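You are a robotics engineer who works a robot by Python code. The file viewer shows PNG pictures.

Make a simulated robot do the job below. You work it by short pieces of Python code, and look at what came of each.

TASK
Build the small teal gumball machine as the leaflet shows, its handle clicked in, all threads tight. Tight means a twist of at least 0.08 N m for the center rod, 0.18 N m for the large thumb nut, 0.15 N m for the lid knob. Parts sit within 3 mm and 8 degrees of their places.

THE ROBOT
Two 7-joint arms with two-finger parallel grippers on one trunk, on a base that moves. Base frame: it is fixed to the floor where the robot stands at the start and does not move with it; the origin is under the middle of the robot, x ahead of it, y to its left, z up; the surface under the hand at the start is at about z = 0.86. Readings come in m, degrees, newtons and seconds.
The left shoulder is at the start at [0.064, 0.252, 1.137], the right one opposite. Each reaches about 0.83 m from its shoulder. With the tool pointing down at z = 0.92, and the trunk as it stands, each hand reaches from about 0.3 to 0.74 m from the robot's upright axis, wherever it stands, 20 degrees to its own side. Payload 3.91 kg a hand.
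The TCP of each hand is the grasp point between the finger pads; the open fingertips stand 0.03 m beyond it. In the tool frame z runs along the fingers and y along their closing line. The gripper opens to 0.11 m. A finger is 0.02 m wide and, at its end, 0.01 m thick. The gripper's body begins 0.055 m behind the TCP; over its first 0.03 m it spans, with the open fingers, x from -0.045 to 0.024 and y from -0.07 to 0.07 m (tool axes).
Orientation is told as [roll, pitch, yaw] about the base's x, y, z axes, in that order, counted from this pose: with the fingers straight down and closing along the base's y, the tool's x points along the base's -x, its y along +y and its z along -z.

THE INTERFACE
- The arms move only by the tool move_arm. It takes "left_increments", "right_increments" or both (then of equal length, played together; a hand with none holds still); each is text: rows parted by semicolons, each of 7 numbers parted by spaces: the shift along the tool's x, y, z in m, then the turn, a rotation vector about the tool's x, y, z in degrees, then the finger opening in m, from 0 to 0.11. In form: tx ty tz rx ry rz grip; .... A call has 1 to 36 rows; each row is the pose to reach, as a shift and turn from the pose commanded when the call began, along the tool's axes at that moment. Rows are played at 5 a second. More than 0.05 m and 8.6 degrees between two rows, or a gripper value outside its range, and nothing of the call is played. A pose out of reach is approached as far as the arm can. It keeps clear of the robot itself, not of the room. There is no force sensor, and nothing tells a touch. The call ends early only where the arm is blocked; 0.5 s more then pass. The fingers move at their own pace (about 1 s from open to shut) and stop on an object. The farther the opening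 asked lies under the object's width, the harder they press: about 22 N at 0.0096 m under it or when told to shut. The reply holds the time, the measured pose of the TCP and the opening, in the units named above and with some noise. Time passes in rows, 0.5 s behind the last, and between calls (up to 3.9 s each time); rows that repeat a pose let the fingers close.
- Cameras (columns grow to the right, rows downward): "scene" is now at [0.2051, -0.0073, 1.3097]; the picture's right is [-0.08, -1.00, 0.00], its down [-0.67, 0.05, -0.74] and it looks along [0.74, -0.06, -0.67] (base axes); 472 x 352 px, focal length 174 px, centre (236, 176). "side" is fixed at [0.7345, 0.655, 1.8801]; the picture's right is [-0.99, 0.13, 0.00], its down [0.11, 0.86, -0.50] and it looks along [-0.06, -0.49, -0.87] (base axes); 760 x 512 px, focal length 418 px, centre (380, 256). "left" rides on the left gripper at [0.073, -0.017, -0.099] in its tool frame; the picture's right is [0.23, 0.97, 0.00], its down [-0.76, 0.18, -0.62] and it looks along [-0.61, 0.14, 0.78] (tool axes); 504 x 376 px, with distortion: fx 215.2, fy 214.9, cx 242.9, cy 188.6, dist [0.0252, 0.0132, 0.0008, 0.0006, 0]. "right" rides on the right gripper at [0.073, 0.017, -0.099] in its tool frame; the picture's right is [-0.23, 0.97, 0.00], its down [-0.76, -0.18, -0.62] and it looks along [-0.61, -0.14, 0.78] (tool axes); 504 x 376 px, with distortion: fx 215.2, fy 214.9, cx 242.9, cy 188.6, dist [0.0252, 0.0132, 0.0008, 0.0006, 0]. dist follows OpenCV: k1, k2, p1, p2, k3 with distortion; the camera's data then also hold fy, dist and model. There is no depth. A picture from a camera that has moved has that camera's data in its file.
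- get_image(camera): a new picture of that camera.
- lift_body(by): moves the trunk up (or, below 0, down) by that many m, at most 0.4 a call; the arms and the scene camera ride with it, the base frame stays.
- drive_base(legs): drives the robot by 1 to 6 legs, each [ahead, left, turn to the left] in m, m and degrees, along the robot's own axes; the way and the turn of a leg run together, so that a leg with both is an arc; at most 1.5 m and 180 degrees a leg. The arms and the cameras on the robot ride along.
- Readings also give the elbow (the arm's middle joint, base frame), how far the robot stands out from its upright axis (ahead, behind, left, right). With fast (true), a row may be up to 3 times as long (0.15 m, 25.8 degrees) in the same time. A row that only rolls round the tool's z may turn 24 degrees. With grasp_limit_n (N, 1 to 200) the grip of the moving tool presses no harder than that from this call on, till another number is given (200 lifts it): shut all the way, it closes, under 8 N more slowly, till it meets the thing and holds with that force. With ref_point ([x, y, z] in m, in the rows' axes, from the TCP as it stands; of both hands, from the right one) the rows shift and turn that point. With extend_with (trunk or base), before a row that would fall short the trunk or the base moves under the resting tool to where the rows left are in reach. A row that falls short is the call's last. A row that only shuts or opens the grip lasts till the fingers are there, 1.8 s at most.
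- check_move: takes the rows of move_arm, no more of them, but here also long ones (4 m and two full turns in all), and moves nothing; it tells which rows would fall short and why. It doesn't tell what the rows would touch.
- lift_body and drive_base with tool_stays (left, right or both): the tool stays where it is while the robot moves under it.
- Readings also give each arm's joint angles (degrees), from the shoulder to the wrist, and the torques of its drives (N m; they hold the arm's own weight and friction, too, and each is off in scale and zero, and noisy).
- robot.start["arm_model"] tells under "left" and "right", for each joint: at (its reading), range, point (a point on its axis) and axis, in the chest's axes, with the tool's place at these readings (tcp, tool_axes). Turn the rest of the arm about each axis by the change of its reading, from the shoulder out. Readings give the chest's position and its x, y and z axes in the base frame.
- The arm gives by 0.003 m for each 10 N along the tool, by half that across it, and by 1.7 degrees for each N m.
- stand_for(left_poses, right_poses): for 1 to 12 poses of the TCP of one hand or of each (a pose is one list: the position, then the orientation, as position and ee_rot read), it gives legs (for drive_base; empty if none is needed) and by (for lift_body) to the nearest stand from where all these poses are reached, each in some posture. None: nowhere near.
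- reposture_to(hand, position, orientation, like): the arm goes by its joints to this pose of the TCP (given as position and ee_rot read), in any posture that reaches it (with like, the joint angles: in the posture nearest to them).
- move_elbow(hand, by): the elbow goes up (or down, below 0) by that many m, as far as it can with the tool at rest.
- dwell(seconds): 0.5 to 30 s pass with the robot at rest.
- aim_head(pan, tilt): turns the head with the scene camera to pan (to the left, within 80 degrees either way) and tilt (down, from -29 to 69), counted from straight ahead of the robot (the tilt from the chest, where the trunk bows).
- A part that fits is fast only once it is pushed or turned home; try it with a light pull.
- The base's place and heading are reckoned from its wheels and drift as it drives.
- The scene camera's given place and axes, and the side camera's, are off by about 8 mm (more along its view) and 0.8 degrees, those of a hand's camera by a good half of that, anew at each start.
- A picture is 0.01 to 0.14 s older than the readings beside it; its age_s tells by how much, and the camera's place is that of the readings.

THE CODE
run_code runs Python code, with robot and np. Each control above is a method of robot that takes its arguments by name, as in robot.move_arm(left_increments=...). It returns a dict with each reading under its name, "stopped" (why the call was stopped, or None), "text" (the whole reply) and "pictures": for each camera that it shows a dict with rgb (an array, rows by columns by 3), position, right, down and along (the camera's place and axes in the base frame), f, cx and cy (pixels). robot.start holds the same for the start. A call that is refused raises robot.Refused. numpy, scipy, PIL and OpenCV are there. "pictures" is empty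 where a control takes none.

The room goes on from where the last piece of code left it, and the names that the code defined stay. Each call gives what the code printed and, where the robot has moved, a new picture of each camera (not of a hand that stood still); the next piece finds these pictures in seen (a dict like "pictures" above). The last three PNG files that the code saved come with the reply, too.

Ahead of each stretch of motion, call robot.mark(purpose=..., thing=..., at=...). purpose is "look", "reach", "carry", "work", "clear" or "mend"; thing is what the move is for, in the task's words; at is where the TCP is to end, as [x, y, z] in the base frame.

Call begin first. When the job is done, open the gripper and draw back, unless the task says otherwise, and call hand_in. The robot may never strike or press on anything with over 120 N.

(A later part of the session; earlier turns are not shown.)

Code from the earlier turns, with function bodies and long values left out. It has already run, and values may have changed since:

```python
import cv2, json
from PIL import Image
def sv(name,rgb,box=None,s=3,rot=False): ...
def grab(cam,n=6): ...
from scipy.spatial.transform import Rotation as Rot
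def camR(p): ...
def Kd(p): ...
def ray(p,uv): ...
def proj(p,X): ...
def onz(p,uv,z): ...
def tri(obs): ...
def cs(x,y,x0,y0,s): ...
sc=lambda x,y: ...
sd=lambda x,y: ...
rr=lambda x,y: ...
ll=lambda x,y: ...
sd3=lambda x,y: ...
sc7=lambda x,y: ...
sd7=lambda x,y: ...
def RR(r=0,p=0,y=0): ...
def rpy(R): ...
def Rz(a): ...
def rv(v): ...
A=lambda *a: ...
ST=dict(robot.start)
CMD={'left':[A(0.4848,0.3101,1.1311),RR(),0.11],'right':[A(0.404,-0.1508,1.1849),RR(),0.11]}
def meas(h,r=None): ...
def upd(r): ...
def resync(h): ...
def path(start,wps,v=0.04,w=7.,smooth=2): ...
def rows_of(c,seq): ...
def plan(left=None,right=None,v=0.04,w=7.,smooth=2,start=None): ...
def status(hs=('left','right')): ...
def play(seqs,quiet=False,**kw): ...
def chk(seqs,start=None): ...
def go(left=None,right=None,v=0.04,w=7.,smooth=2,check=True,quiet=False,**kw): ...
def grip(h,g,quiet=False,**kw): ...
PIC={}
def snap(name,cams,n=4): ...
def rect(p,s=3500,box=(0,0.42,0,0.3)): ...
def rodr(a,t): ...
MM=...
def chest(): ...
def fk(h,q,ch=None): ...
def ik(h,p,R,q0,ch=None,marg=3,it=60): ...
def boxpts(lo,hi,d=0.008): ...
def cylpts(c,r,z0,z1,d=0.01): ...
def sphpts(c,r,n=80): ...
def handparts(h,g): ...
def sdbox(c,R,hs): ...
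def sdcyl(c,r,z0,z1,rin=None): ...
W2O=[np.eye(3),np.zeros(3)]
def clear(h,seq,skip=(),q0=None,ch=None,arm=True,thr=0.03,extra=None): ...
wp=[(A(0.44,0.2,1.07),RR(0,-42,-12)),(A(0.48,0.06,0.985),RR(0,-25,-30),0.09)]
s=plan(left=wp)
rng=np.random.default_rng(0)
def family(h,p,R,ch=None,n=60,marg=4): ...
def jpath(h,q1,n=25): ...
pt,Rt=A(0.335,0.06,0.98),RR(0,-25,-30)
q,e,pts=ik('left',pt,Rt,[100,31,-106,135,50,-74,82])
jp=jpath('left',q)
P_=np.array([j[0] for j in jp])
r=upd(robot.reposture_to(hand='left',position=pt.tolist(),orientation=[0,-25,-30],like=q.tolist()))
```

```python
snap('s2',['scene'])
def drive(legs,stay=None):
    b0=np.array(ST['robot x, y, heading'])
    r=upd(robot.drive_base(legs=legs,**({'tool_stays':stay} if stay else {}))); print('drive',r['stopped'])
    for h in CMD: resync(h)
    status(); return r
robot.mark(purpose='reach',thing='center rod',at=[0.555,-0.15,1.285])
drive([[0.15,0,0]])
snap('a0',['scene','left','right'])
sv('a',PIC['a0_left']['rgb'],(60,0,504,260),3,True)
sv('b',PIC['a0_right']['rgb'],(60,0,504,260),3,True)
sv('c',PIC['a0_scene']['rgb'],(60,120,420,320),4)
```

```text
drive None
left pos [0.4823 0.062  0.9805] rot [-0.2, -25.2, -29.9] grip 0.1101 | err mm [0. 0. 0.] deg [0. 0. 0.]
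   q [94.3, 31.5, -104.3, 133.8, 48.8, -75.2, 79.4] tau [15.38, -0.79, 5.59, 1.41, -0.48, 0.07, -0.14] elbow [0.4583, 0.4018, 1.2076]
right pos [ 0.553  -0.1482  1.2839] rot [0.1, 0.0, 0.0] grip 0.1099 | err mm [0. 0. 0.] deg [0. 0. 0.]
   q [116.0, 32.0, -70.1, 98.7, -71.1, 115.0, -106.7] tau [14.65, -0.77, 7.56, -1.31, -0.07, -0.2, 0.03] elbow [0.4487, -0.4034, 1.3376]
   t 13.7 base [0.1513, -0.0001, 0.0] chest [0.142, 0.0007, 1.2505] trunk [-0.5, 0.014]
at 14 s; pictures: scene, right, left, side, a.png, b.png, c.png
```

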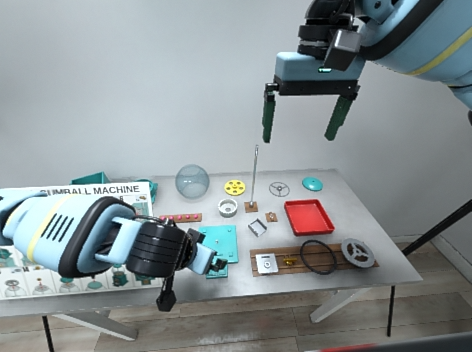

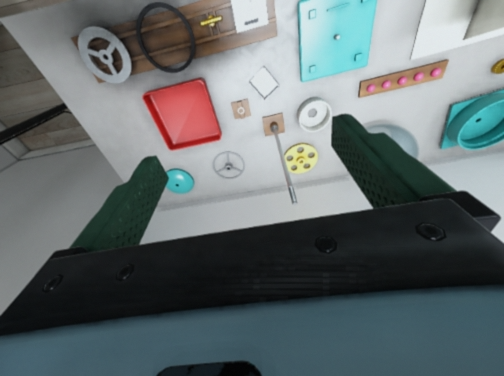

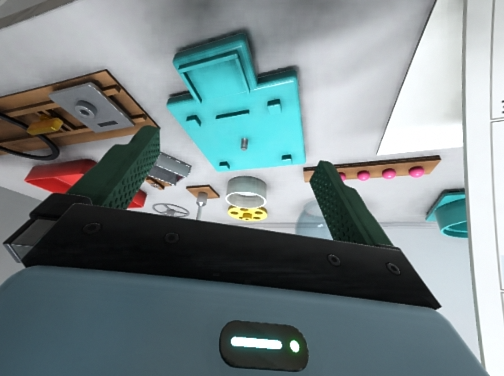

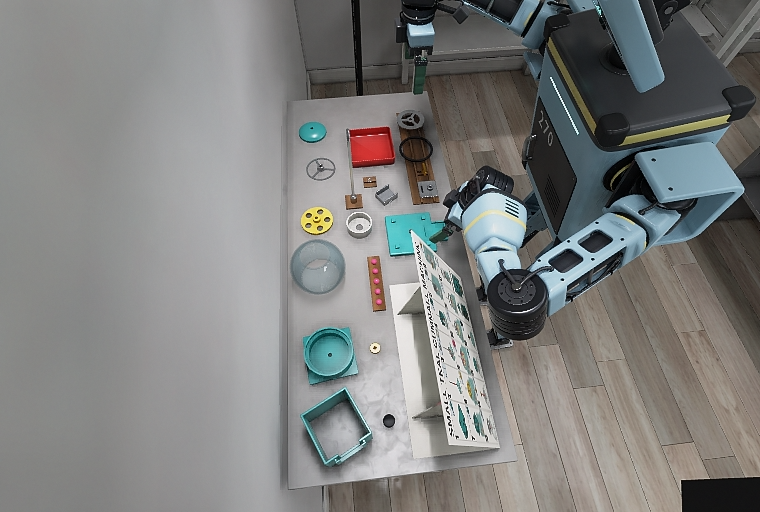

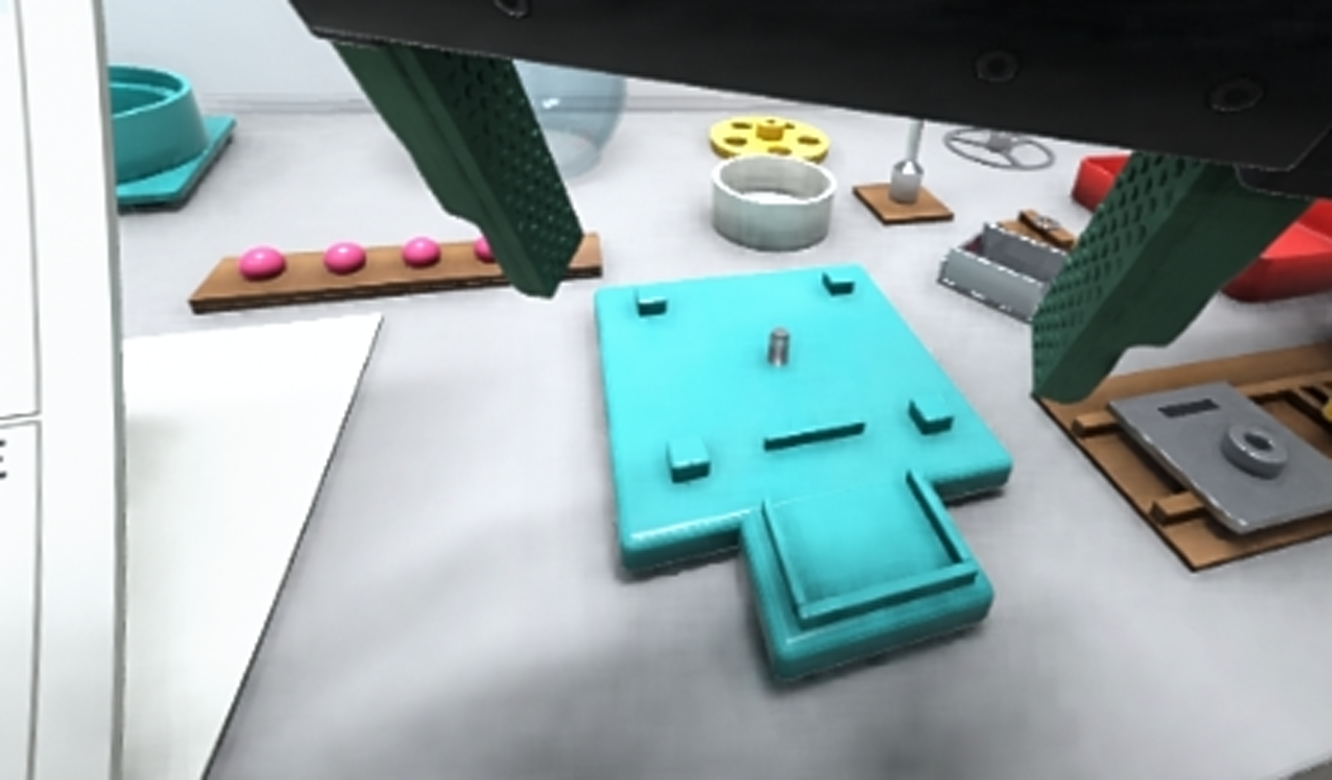

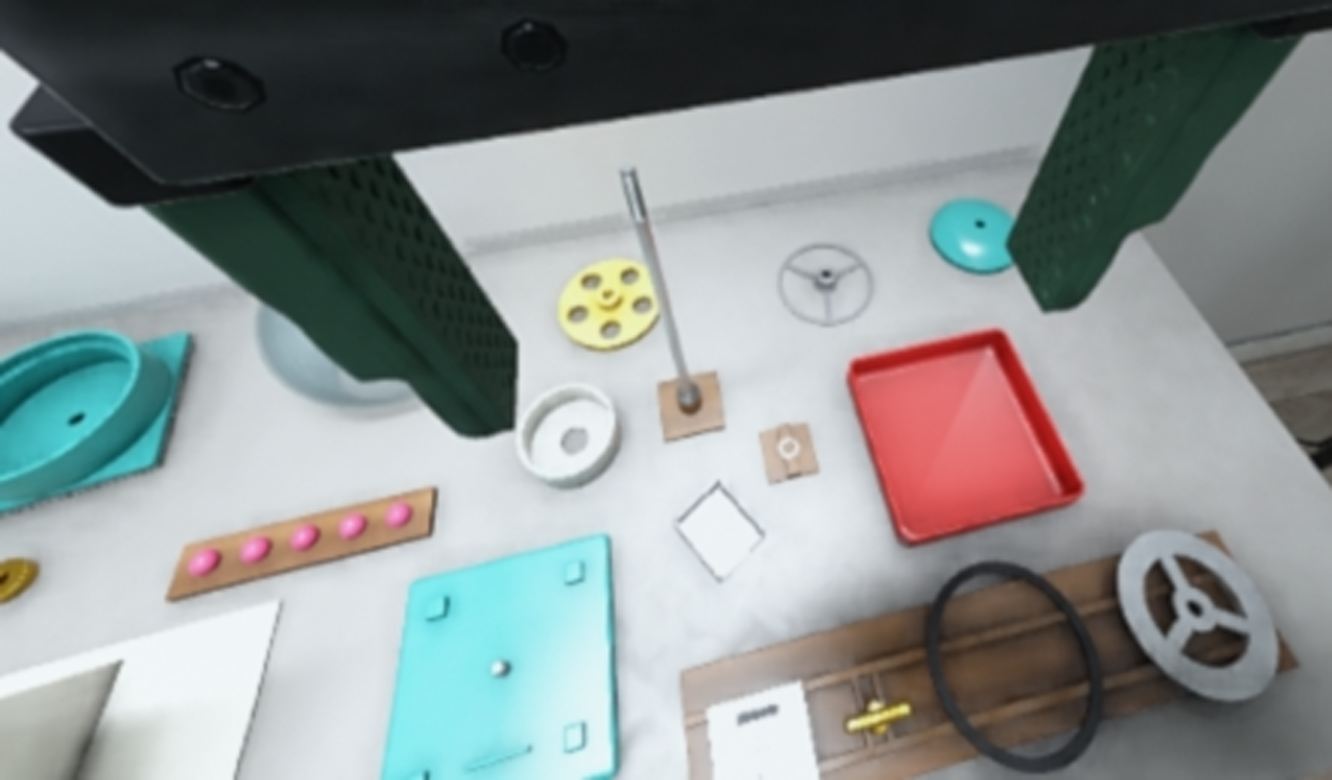

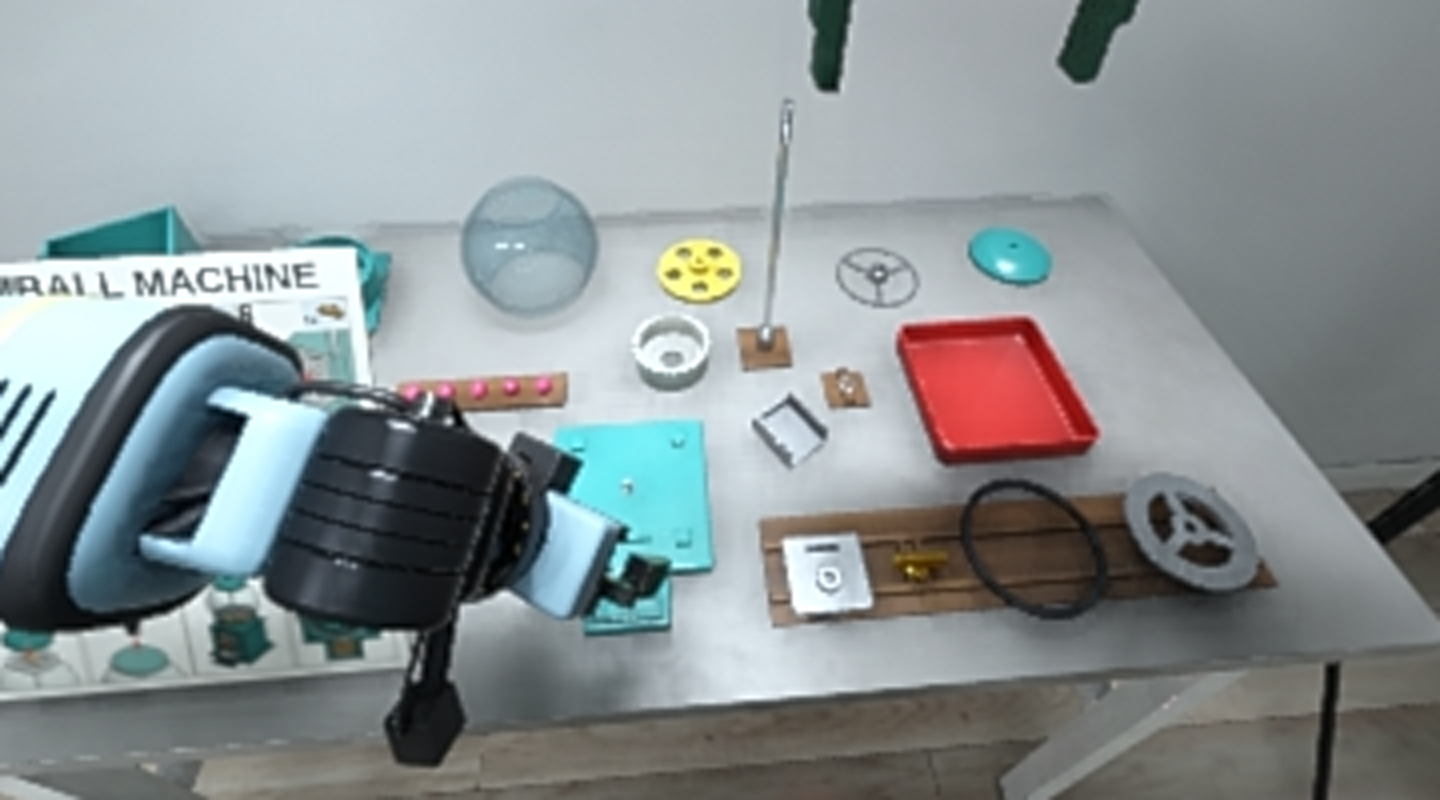

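```python
wp=[(A(0.705,-0.11,1.22),RR(0,0,40),0.04)]
s=plan(right=wp); clear('right',s['right']); print(chk(s))
robot.mark(purpose='reach',thing='center rod',at=[0.71,-0.11,1.14])
r=go(right=wp); print([l for l in r['text'].split('\n') if 'allow' in l])
snap('a1',['scene','right','side'])
sv('a',PIC['a1_right']['rgb'],(60,0,504,260),3,True)
```

```text
right 8 rows; near: {'ik-err': (-9, 7)} q [ 107.   14.  -69.   63.  -95.  112. -169.]
every row is in reach
right pos [ 0.705  -0.1126  1.2207] rot [-0.1, 0.2, 39.8] grip 0.0402 | err mm [ 0.  -2.6  0.7] deg [-0.21  0.09 -0.2 ]
   q [113.5, 14.9, -82.1, 60.7, -84.5, 106.0, -172.3] tau [18.9, 0.27, 6.85, 0.22, -0.09, -0.19, 0.06] elbow [0.4857, -0.3052, 1.3243]
   t 15.9 base [0.1514, -0.0001, 0.0] chest [0.1443, 0.0009, 1.2509] trunk [-0.5, 0.014]
["right joints allow a turn about the tool's z of: [350.0, 0.0]"]
at 16 s; pictures: scene, right, side, a.png
```

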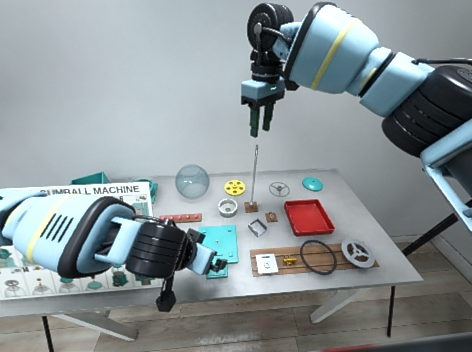

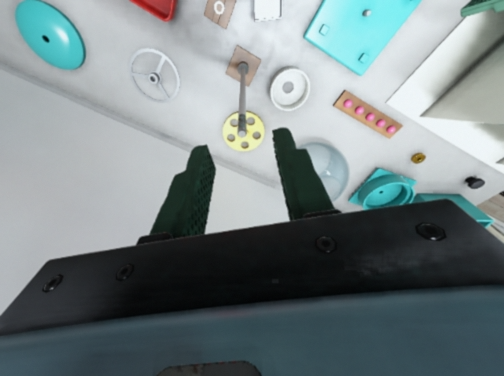

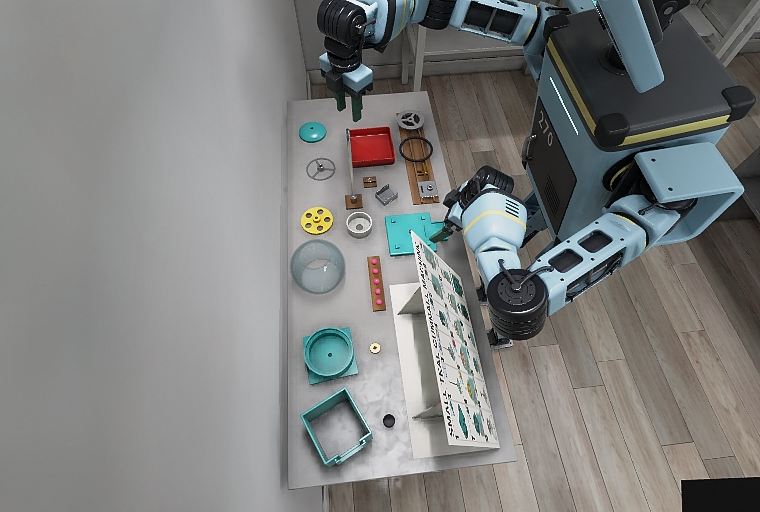

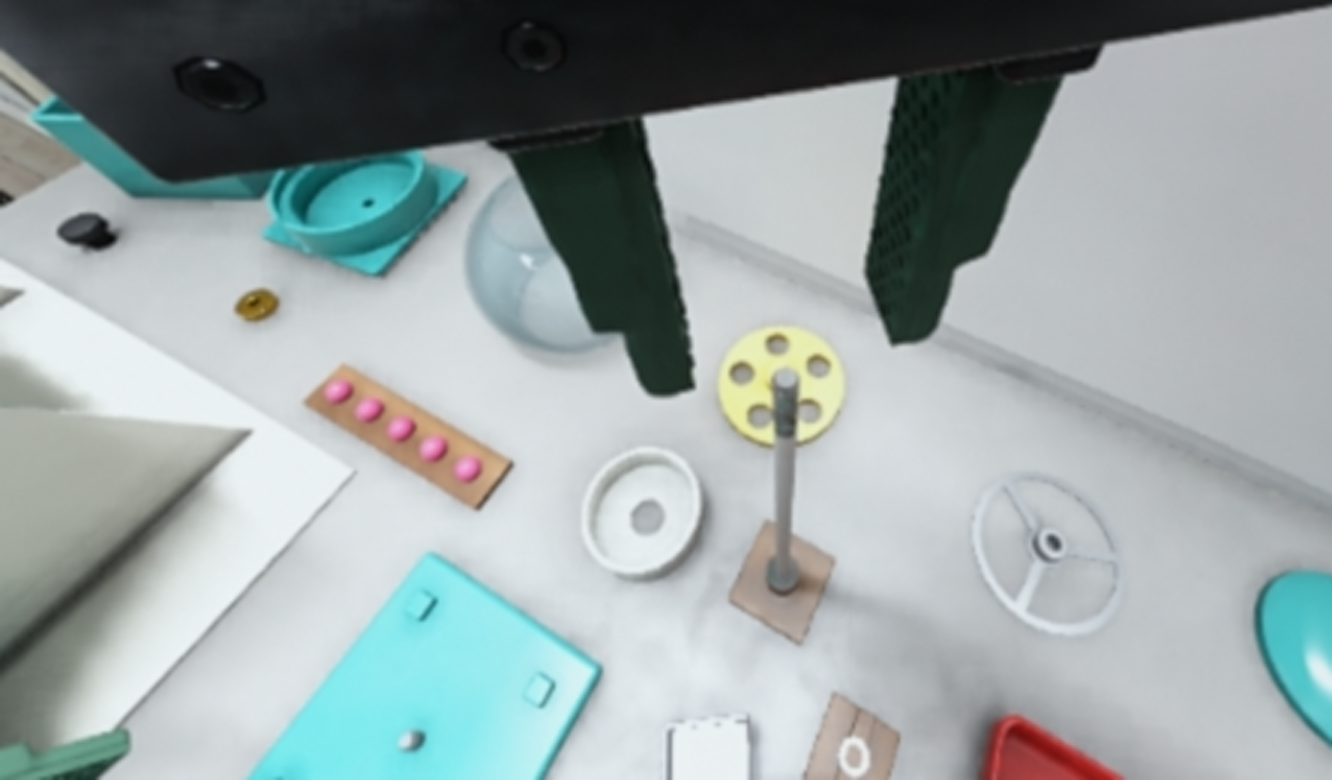

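```python
from scipy.sparse import lil_matrix
for k in PIC: PIC[k]['stand']=1 if (k[0]=='a' and 'side' not in k) else 0
STAND={0:np.zeros(3),1:np.zeros(3)}; CUR=[1]
CAL={c:np.zeros(6) for c in ['left','right','scene','side']}
PN={}
def rvm(v):
    t=np.linalg.norm(v); return np.eye(3) if t<1e-12 else rodr(v/t,t)
def standT(s):
    R=rodr(A(0,0,1),s[2]); c=A(0.56,0.03,0); return R,c+A(s[0],s[1],0)-R@c
def cam_(p,cal,pn,sv_):
    if '_R' not in p: p['_R']=camR(p)
    R=p['_R']; pos=p['position']+R@cal[:3]+pn[:3]; R=rvm(pn[3:])@R@rvm(cal[3:])
    if p['cam']!='side':
        Q,t=standT(sv_); pos=Q@pos+t; R=Q@R
    q={k:p[k] for k in ('f','cx','cy','fy','dist','rgb','cam') if k in p}
    q.update(position=pos,right=R[:,0],down=R[:,1],along=R[:,2],_R=R); return q
_camR=camR
def camR(p): return p['_R'] if '_R' in p else _camR(p)
def C(n):
    p=PIC[n]; return cam_(p,CAL[p['cam']],PN.get(n,np.zeros(6)),STAND[p['stand']])
def snap(name,cams,n=4):
    for c in cams:
        p=grab(c,n); p.pop('ims'); p['cam']=c; p['st']=dict(ST); p['stand']=CUR[0]; PIC[name+'_'+c]=p
def onplane(p,uv,X,n):
    v=ray(p,uv); t=((X-p['position'])@n)/(v@n); return p['position']+v*np.asarray(t)[...,None]
def samp(p,uv,interp=cv2.INTER_CUBIC):
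    uv=uv.astype(np.float32); return cv2.remap(p['rgb'].astype(np.float32),uv[...,0],uv[...,1],interp,borderMode=cv2.BORDER_REPLICATE)
def inimg(p,uv,m=2):
    h,w=p['rgb'].shape[:2]; uv=np.atleast_2d(uv); return ((uv>m)&(uv<A(w-1-m,h-1-m))).all()
def match(ref,uvref,tg,X,n,half,S=5,U=4):
    if (X-tg['position'])@tg['along']<0.04: return None
    c=proj(tg,X)
    if not inimg(tg,c,4): return None
    e1=np.cross(n,A(0,1,0.01));e1/=np.linalg.norm(e1);e2=np.cross(n,e1)
    Xr=onplane(ref,uvref,X,n); c0=proj(tg,Xr)
    ring=Xr+half*np.array([np.cos(a)*e1+np.sin(a)*e2 for a in np.linspace(0,6.28,16)])
    ru=proj(tg,ring)
    if not inimg(tg,ru,0): return None
    ext=np.ceil(np.abs(ru-c0).max(0)).astype(int)
    if ext.min()<3 or ext.max()>60: return None
    gx,gy=np.meshgrid(np.arange(-ext[0]*U,ext[0]*U+1)/U,np.arange(-ext[1]*U,ext[1]*U+1)/U); G=np.stack([gx,gy],-1)
    Xg=onplane(tg,(G+c0).reshape(-1,2),Xr,n); mask=(np.linalg.norm(Xg-Xr,axis=1)<half).reshape(gx.shape)
    ur=proj(ref,Xg).reshape(G.shape); T=samp(ref,ur)
    sc_=np.sqrt(abs(np.linalg.det(np.stack([ur[0,-1]-ur[0,0],ur[-1,0]-ur[0,0]])))/(4*ext[0]*ext[1]))
    T=cv2.GaussianBlur(T,(0,0),U*np.sqrt(max(0.7-0.4/sc_**2,0.15)))
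    gx,gy=np.meshgrid(np.arange(-(ext[0]+S)*U,(ext[0]+S)*U+1)/U,np.arange(-(ext[1]+S)*U,(ext[1]+S)*U+1)/U)
    I=cv2.GaussianBlur(samp(tg,np.stack([gx,gy],-1)+c),(0,0),U*0.55)
    Rm=cv2.matchTemplate(I,T,cv2.TM_CCOEFF_NORMED,mask=np.repeat(mask[...,None],3,2).astype(np.float32)); Rm=np.nan_to_num(Rm,nan=-1,posinf=-1,neginf=-1)
    j,i=np.unravel_index(Rm.argmax(),Rm.shape)
    if i in (0,Rm.shape[1]-1) or j in (0,Rm.shape[0]-1): return None
    dx=.5*(Rm[j,i-1]-Rm[j,i+1])/(Rm[j,i-1]-2*Rm[j,i]+Rm[j,i+1]-1e-9); dy=.5*(Rm[j-1,i]-Rm[j+1,i])/(Rm[j-1,i]-2*Rm[j,i]+Rm[j+1,i]-1e-9)
    return c+A(i+dx,j+dy)/U-S,Rm[j,i]
LM={};OBS={}
def BA(names=None,fixcal=False,fixlm=False,verbose=True,free_lm=()):
    obs=[(n,l,uv,w) for (n,l),(uv,w) in OBS.items() if names is None or n in names]
    cnt={}
    for n,l,uv,w in obs: cnt[l]=cnt.get(l,0)+1
    if not fixlm: obs=[o for o in obs if cnt[o[1]]>=2]
    ns=sorted({o[0] for o in obs}); ls=[] if fixlm else sorted({o[1] for o in obs}); cs_=[] if fixcal else list(CAL)
    ss=sorted({PIC[n]['stand'] for n in ns if PIC[n]['cam']!='side'}-{0})
    ix={};x0=[];pr=[]
    def add(k,v,sig):
        ix[k]=slice(len(x0),len(x0)+len(v)); x0.extend(v); pr.extend(sig)
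    for c in cs_: add(('c',c),CAL[c],([.004]*3+[np.radians(.45)]*3) if c in('left','right') else [.007,.007,.012]+[np.radians(.8)]*3)
    for s in ss: add(('s',s),STAND[s],[.02,.02,.03])
    for n in ns: add(('p',n),PN.get(n,np.zeros(6)),[.0004]*3+[np.radians(.08)]*3 if PIC[n]['cam']!='side' else [1e-5]*6)
    for l in ls: add(('l',l),LM[l]['X'],[1e3]*3)
    x0=np.array(x0);pr=np.array(pr)
    by={n:[o for o in obs if o[0]==n] for n in ns}
    def g(x,k,d): return x[ix[k]] if k in ix else d
    def raw(x):
        out=[]
        for n in ns:
            p=PIC[n]; q=cam_(p,g(x,('c',p['cam']),CAL[p['cam']]),x[ix[('p',n)]],g(x,('s',p['stand']),STAND[p['stand']]))
            out.append(proj(q,np.array([g(x,('l',o[1]),LM[o[1]]['X']) for o in by[n]]))-np.array([o[2] for o in by[n]]))
        return np.concatenate(out)
    ol=[o for n in ns for o in by[n]]; w=np.array([o[3] for o in ol])
    sp=lil_matrix((2*len(ol),len(x0)))
    for i,o in enumerate(ol):
        for k in (('c',PIC[o[0]]['cam']),('s',PIC[o[0]]['stand']),('p',o[0]),('l',o[1])):
            if k in ix: sp[2*i:2*i+2,ix[k]]=1
    from scipy.optimize._numdiff import approx_derivative,group_columns
    sp=sp.tocsr(); gr=group_columns(sp); x=x0.copy()
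    for it in range(12):
        e=raw(x); en=np.linalg.norm(e,axis=1)/w; ww=np.repeat(1/w/np.sqrt(1+(en/(6 if it<2 else 1.8))**2),2)
        J=approx_derivative(lambda y:raw(y).ravel(),x,method='2-point',abs_step=1e-6,sparsity=(sp,gr)).toarray()*ww[:,None]
        H=J.T@J+np.diag(1/pr**2); dx=-np.linalg.solve(H,J.T@(e.ravel()*ww)+x/pr**2); x+=dx
        if it>3 and np.abs(dx).max()<2e-5: break
    sd_=np.sqrt(np.diag(np.linalg.inv(H))); e=raw(x)
    for k,s in ix.items():
        if k[0]=='c': CAL[k[1]]=x[s].copy()
        if k[0]=='s': STAND[k[1]]=x[s].copy()
        if k[0]=='p': PN[k[1]]=x[s].copy()
        if k[0]=='l': LM[k[1]]['X']=x[s].copy(); LM[k[1]]['sd']=sd_[s]
    if verbose:
        for c in cs_: print(c,np.round(CAL[c][:3]*1e3,1),np.round(np.degrees(CAL[c][3:]),2),'+-',np.round(sd_[ix['c',c]][:3]*1e3,1),np.round(np.degrees(sd_[ix['c',c]][3:]),2))
        for s in ss: print('stand',s,np.round(STAND[s][:2]*1e3,1),round(np.degrees(STAND[s][2]),2),'+-',np.round(sd_[ix['s',s]][:2]*1e3,1))
        en=np.linalg.norm(e,axis=1); nm=np.array([o[0] for o in ol])
        print({n:(int((nm==n).sum()),round(float(np.median(en[nm==n])),2)) for n in ns})
        print('outl',[(o[0],o[1],round(float(a),1)) for o,a in zip(ol,en) if a>1.5][:30])
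    W2O[:]=standT(STAND[CUR[0]])
    return dict(zip([(o[0],o[1]) for o in ol],e))
UZ=A(0,0,1); NL=A(-.866,0,.5)
v3=lambda x,y:cs(1331-x,779-y,60,0,3)
def addlm(name,ref,uv,z,half,n=UZ,X=None):
    LM[name]=dict(ref=ref,uv=np.array(uv,float),n=n,half=half,X=onz(C(ref),uv,z) if X is None else X); OBS[ref,name]=(np.array(uv,float),.25)
for nm,xy,z,hf in [('hophole',(76,418),.868,.02),('ball5',(204,562),.873,.014),('ball4',(255,550),.873,.014),('ball3',(304,538),.873,.014),('ball2',(352,525),.873,.014),('ball1',(399,514),.873,.014),
 ('cuphole',(574,440),.863,.016),('wheel',(609,303),.868,.045),('spring',(826,284),.863,.048),('lid',(980,224),.876,.018),('washer',(789,448),.868,.02),('topring',(1195,607),.882,.05),
 ('board_fl',(682,672),.864,.016),('board_nr',(1298,663),.864,.016),('slot',(758,713),.876,.018),('tab_fr',(574,572),.878,.013),('tab_fl',(437,607),.878,.013),('tab_nr',(574,735),.878,.013),
 ('lstand',(282,601),.862,.025),('strip_l',(169,598),.864,.013),('strip_r',(433,534),.864,.013),('rs_nl',(665,440),.864,.012),('rs_nr',(724,428),.864,.012),('gasket',(1015,665),.873,.058),('tray_fl',(850,365),.885,.02),('tray_nr',(1082,490),.885,.02),('chute',(720,530),.865,.034)]:
    addlm(nm,'a0_right',v3(*xy),z,hf)
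O_=A(0.603,0.60,1.125)
for i in range(6):
    for j,(v,ref) in enumerate([(0.022,'l1_left'),(0.05,'l1_left'),(0.098,'l2_left'),(0.128,'l2_left'),(0.175,'s0_left'),(0.215,'s0_left'),(0.265,'s0_left')]):
        X=O_+A(0,-1,0)*(0.045+0.067*i+(0.025 if j in(1,3,5) else 0))-A(.5,0,.866)*v; uv=proj(C(ref),X)
        if inimg(C(ref),uv,22): addlm('lf%d%d'%(i,j),ref,uv,0,.02,NL,X)
def matchall(names,S=6,thr=.8,lms=None):
    cams={n:C(n) for n in set(names)|{l['ref'] for l in LM.values()}}; k=0
    for l,d in LM.items():
        if d.get('ref') is None or d.get('off') or (lms is not None and l not in lms): continue
        for n in names:
            if n==d['ref']: continue
            m=match(cams[d['ref']],d['uv'],cams[n],d['X'],d['n'],d['half'],S)
            if m is not None and m[1]>thr: OBS[n,l]=(m[0],.2+2.*(1-m[1])); k+=1
            else: OBS.pop((n,l),None)
    return k
names=[n for n in PIC if n not in('a1_side','s2_scene','a1_scene','s1_left')]
print(matchall(names,7)); E=BA()
print(matchall(names,3)); E=BA()
for l in LM:
    if l[:2]!='lf': print(l,LM[l]['X'],np.round(LM[l].get('sd',np.zeros(3))*1e3,1),sum(k[1]==l for k in OBS))
```

```text
192
left [ 0.5  1.6 -6. ] [-0.13 -0.    0.68] +- [1.3 0.9 0.6] [0.17 0.14 0.1 ]
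right [1.5 4.  7.9] [-0.43 -0.17 -0.1 ] +- [1.7 1.5 1.2] [0.14 0.17 0.13]
scene [ 1.6  4.9 10.9] [ 0.77  0.41 -0.29] +- [1.8 1.8 1.1] [0.17 0.17 0.13]
side [ 8.3 -0.3  8.8] [-0.39 -0.27 -0.52] +- [2.7 2.5 2.5] [0.12 0.16 0.16]
stand 1 [ 1.9 -0. ] 0.03 +- [0.7 0.7]
{'a0_left': (4, 0.3), 'a0_right': (27, 0.07), 'a0_scene': (19, 0.23), 'a1_right': (14, 0.26), 'l1_left': (10, 0.05), 'l2_left': (14, 0.06), 's0_left': (22, 0.05), 's0_right': (12, 0.12), 's0_scene': (23, 0.16), 's0_side': (48, 0.21), 's1_right': (20, 0.12), 's1_scene': (36, 0.18), 's2_left': (5, 0.24)}
outl [('a0_scene', 'ball4', 8.0), ('a1_right', 'tray_fl', 4.0), ('s0_side', 'ball4', 9.0), ('s0_side', 'ball2', 8.9), ('s0_side', 'tray_fl', 5.5), ('s1_right', 'lstand', 3.2), ('s1_scene', 'ball4', 6.7), ('s1_scene', 'strip_l', 1.9), ('s1_scene', 'lf00', 4.9), ('s1_scene', 'lf06', 15.1)]
229
left [ 0.8  2.3 -5.8] [0.02 0.05 0.68] +- [1.1 0.8 0.6] [0.14 0.12 0.09]
right [0.7 3.1 8.1] [-0.46 -0.03 -0.06] +- [1.6 1.4 1.1] [0.13 0.14 0.11]
scene [ 3.   4.9 10.9] [ 0.73  0.26 -0.18] +- [1.2 1.4 1. ] [0.13 0.11 0.11]
side [ 5.9 -0.3  9.2] [-0.42 -0.13 -0.62] +- [2.3 2.2 2.2] [0.1  0.14 0.14]
stand 1 [2.1 0. ] -0.01 +- [0.5 0.6]
{'a0_left': (8, 0.16), 'a0_right': (27, 0.08), 'a0_scene': (27, 0.18), 'a1_right': (14, 0.23), 'l1_left': (10, 0.03), 'l2_left': (14, 0.05), 's0_left': (25, 0.07), 's0_right': (12, 0.15), 's0_scene': (42, 0.07), 's0_side': (48, 0.19), 's1_right': (22, 0.14), 's1_scene': (38, 0.16), 's2_left': (5, 0.33)}
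outl [('s0_left', 'lf21', 2.6), ('s0_left', 'lf31', 2.4), ('s0_side', 'lstand', 1.5), ('s1_scene', 'strip_l', 1.8)]
hophole [0.8127 0.3502 0.8719] [1.3 1.6 1.3] 4
ball5 [0.6781 0.2267 0.8727] [1.2 1.5 1.5] 5
ball4 [0.6768 0.195  0.8753] [1.1 1.5 1.5] 5
ball3 [0.6772 0.1668 0.8727] [1.2 1.6 1.9] 4
ball2 [0.6776 0.1362 0.8743] [1.2 1.6 1.9] 5
ball1 [0.6776 0.1058 0.8735] [1.2 1.6 2. ] 4
cuphole [ 0.7057 -0.0152  0.8652] [1.2 1.5 1.3] 6
wheel [ 0.8248 -0.0501  0.8678] [2.7 1.7 3.2] 5
spring [ 0.8032 -0.2501  0.8621] [3.4 2.2 4.3] 4
lid [ 0.825  -0.4105  0.8792] [2.  2.4 2.2] 6
washer [ 0.6599 -0.1795  0.8666] [2.5 1.7 5.7] 2
topring [ 0.4973 -0.4133  0.8814] [1.7 2.1 2.1] 6
board_fl [ 0.5384 -0.0792  0.8603] [1.1 1.3 1.3] 8
board_nr [ 0.4591 -0.4602  0.8712] [1.8 2.6 2.7] 6
slot [ 0.5068 -0.123   0.8746] [1.2 1.3 1.2] 8
tab_fr [ 0.6086 -0.0162  0.8785] [1.5 1.5 3. ] 3
tab_fl [0.6095 0.0707 0.8795] [1.1 1.6 2.6] 2
tab_nr [ 0.5228 -0.0143  0.8755] [1.1 1.7 4.7] 2
lstand [0.6435 0.1777 0.862 ] [1.  1.3 1.1] 7
strip_l [0.6641 0.2478 0.8625] [1.1 1.3 1.1] 8
strip_r [0.6624 0.0873 0.8602] [1.1 1.3 1.1] 8
rs_nl [ 0.6916 -0.0846  0.8596] [1.3 1.5 1.2] 8
rs_nr [ 0.6892 -0.1327  0.8617] [1.3 1.6 1.4] 8
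gasket [ 0.4936 -0.2883  0.8708] [1.4 2.  4. ] 2
tray_fl [ 0.7079 -0.2433  0.8863] [1.7 1.8 1.7] 7
tray_nr [ 0.5766 -0.377   0.8881] [1.6 1.9 1.5] 7
chute [ 0.6134 -0.1175  0.869 ] [1.6 1.5 2.5] 4
at 16 s; pictures: none, as the robot has not moved
```

```python
def toolpose(n):
    p=PIC[n]; h=p['cam']; q=cam_(p,np.zeros(6),PN.get(n,np.zeros(6)),STAND[p['stand']])
    Rm,tm=MOUNT[h]; R=q['_R']@Rm.T; return q['position']-R@tm,R
MOUNT={}
for h in('left','right'):
    Rs=[];ts=[]
    for n,p in PIC.items():
        if p['cam']==h:
            pp,R=meas(h,p['st']); Rs.append(R.T@camR(p)); ts.append(R.T@(p['position']-pp))
    MOUNT[h]=(Rot.from_matrix(np.array(Rs)).mean().as_matrix(),np.median(ts,0)); print(h,np.array(ts),MOUNT[h][0])
def toolcam(h,rgb=None,cal=None):
    p=PIC['s0_'+h]; Rm,tm=MOUNT[h]; cal=CAL[h] if cal is None else cal; R=Rm@rvm(cal[3:])
    q={k:p[k] for k in ('f','cx','cy','fy','dist')}; q.update(position=tm+Rm@cal[:3],_R=R,right=R[:,0],down=R[:,1],along=R[:,2],rgb=rgb); return q
VW={}
def view(name,p,box=None,s=4,rot=None,lines=(),pts=(),gamma=1.,save=True):
    if isinstance(p,str): p=C(p)
    h,w=p['rgb'].shape[:2]
    if box is None: box=(0,0,w,h)
    box=[int(max(box[0],0)),int(max(box[1],0)),int(min(box[2],w)),int(min(box[3],h))]
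    im=cv2.resize(np.ascontiguousarray(p['rgb'][box[1]:box[3],box[0]:box[2]]),None,fx=s,fy=s,interpolation=cv2.INTER_CUBIC)
    if gamma!=1: im=(255*(im/255.)**gamma).astype(np.uint8)
    if rot: im=np.ascontiguousarray(im[::-1,::-1])
    H,W=im.shape[:2]
    def to(uv):
        u=(np.array(uv)-box[:2]+.5)*s-.5
        return A(W-1,H-1)-u if rot else u
    cols=[(255,0,0),(0,0,255),(255,160,0),(255,0,255),(0,200,0)]
    for i,L in enumerate(lines):
        L=np.array(L)
        if ((L-p['position'])@p['along']).min()<0.01: continue
        u=to(proj(p,L)); cv2.polylines(im,[np.round(u*16).astype(np.int32)],False,cols[i%5],1,cv2.LINE_AA,4)
    for X in pts:
        u=to(proj(p,X)); cv2.drawMarker(im,tuple(np.round(u).astype(int)),(255,0,0),cv2.MARKER_CROSS,9,1)
    VW[name]=(p,box,s,rot,W,H)
    if save: Image.fromarray(im).save(name+'.png')
    return im
def pk(name,x,y):
    p,box,s,rot,W,H=VW[name]
    if rot: x,y=W-1-x,H-1-y
    return p,cs(x,y,box[0],box[1],s)
def seg(*P,n=8):
    P=np.array(P,float); return np.concatenate([a+np.linspace(0,1,n)[:,None]*(b-a) for a,b in zip(P[:-1],P[1:])])
def circ(c,r,R=np.eye(3),n=60):
    a=np.linspace(0,2*np.pi,n); return np.array(c)+(np.c_[np.cos(a),np.sin(a),0*a]*r)@R.T
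def padlines(g): return [seg((-.01,s*g/2,-.04),(-.01,s*g/2,.03),(.01,s*g/2,.03),(.01,s*g/2,-.04)) for s in(1,-1)]+[seg((.01,s*g/2,.03),(.01,s*(g/2+.01),.03),(.01,s*(g/2+.01),.0)) for s in(1,-1)]
view('a',toolcam('left',PIC['s2_left']['rgb']),(60,105,400,255),5,lines=padlines(.11),gamma=.5)
view('b',toolcam('right',PIC['a0_right']['rgb']),(70,100,450,255),5,lines=padlines(.11),gamma=.5)
view('c',toolcam('right',PIC['a1_right']['rgb']),(130,110,350,255),7,lines=padlines(.04),gamma=.5);
```

```text
left [[ 0.0732 -0.0169 -0.0984]
 [ 0.0744 -0.0173 -0.0983]
 [ 0.0729 -0.0155 -0.0985]
 [ 0.0738 -0.0181 -0.1   ]
 [ 0.0741 -0.0171 -0.0991]
 [ 0.0727 -0.0178 -0.0982]] [[ 0.2272 -0.7619 -0.6066]
 [ 0.9738  0.1774  0.1419]
 [-0.0005 -0.623   0.7823]]
right [[ 0.0715  0.0186 -0.0996]
 [ 0.072   0.0169 -0.1   ]
 [ 0.0728  0.0169 -0.1009]
 [ 0.0728  0.0178 -0.099 ]] [[-0.2265 -0.7619 -0.6068]
 [ 0.974  -0.1773 -0.141 ]
 [-0.0002 -0.623   0.7822]]
at 16 s; pictures: a.png, b.png, c.png
```

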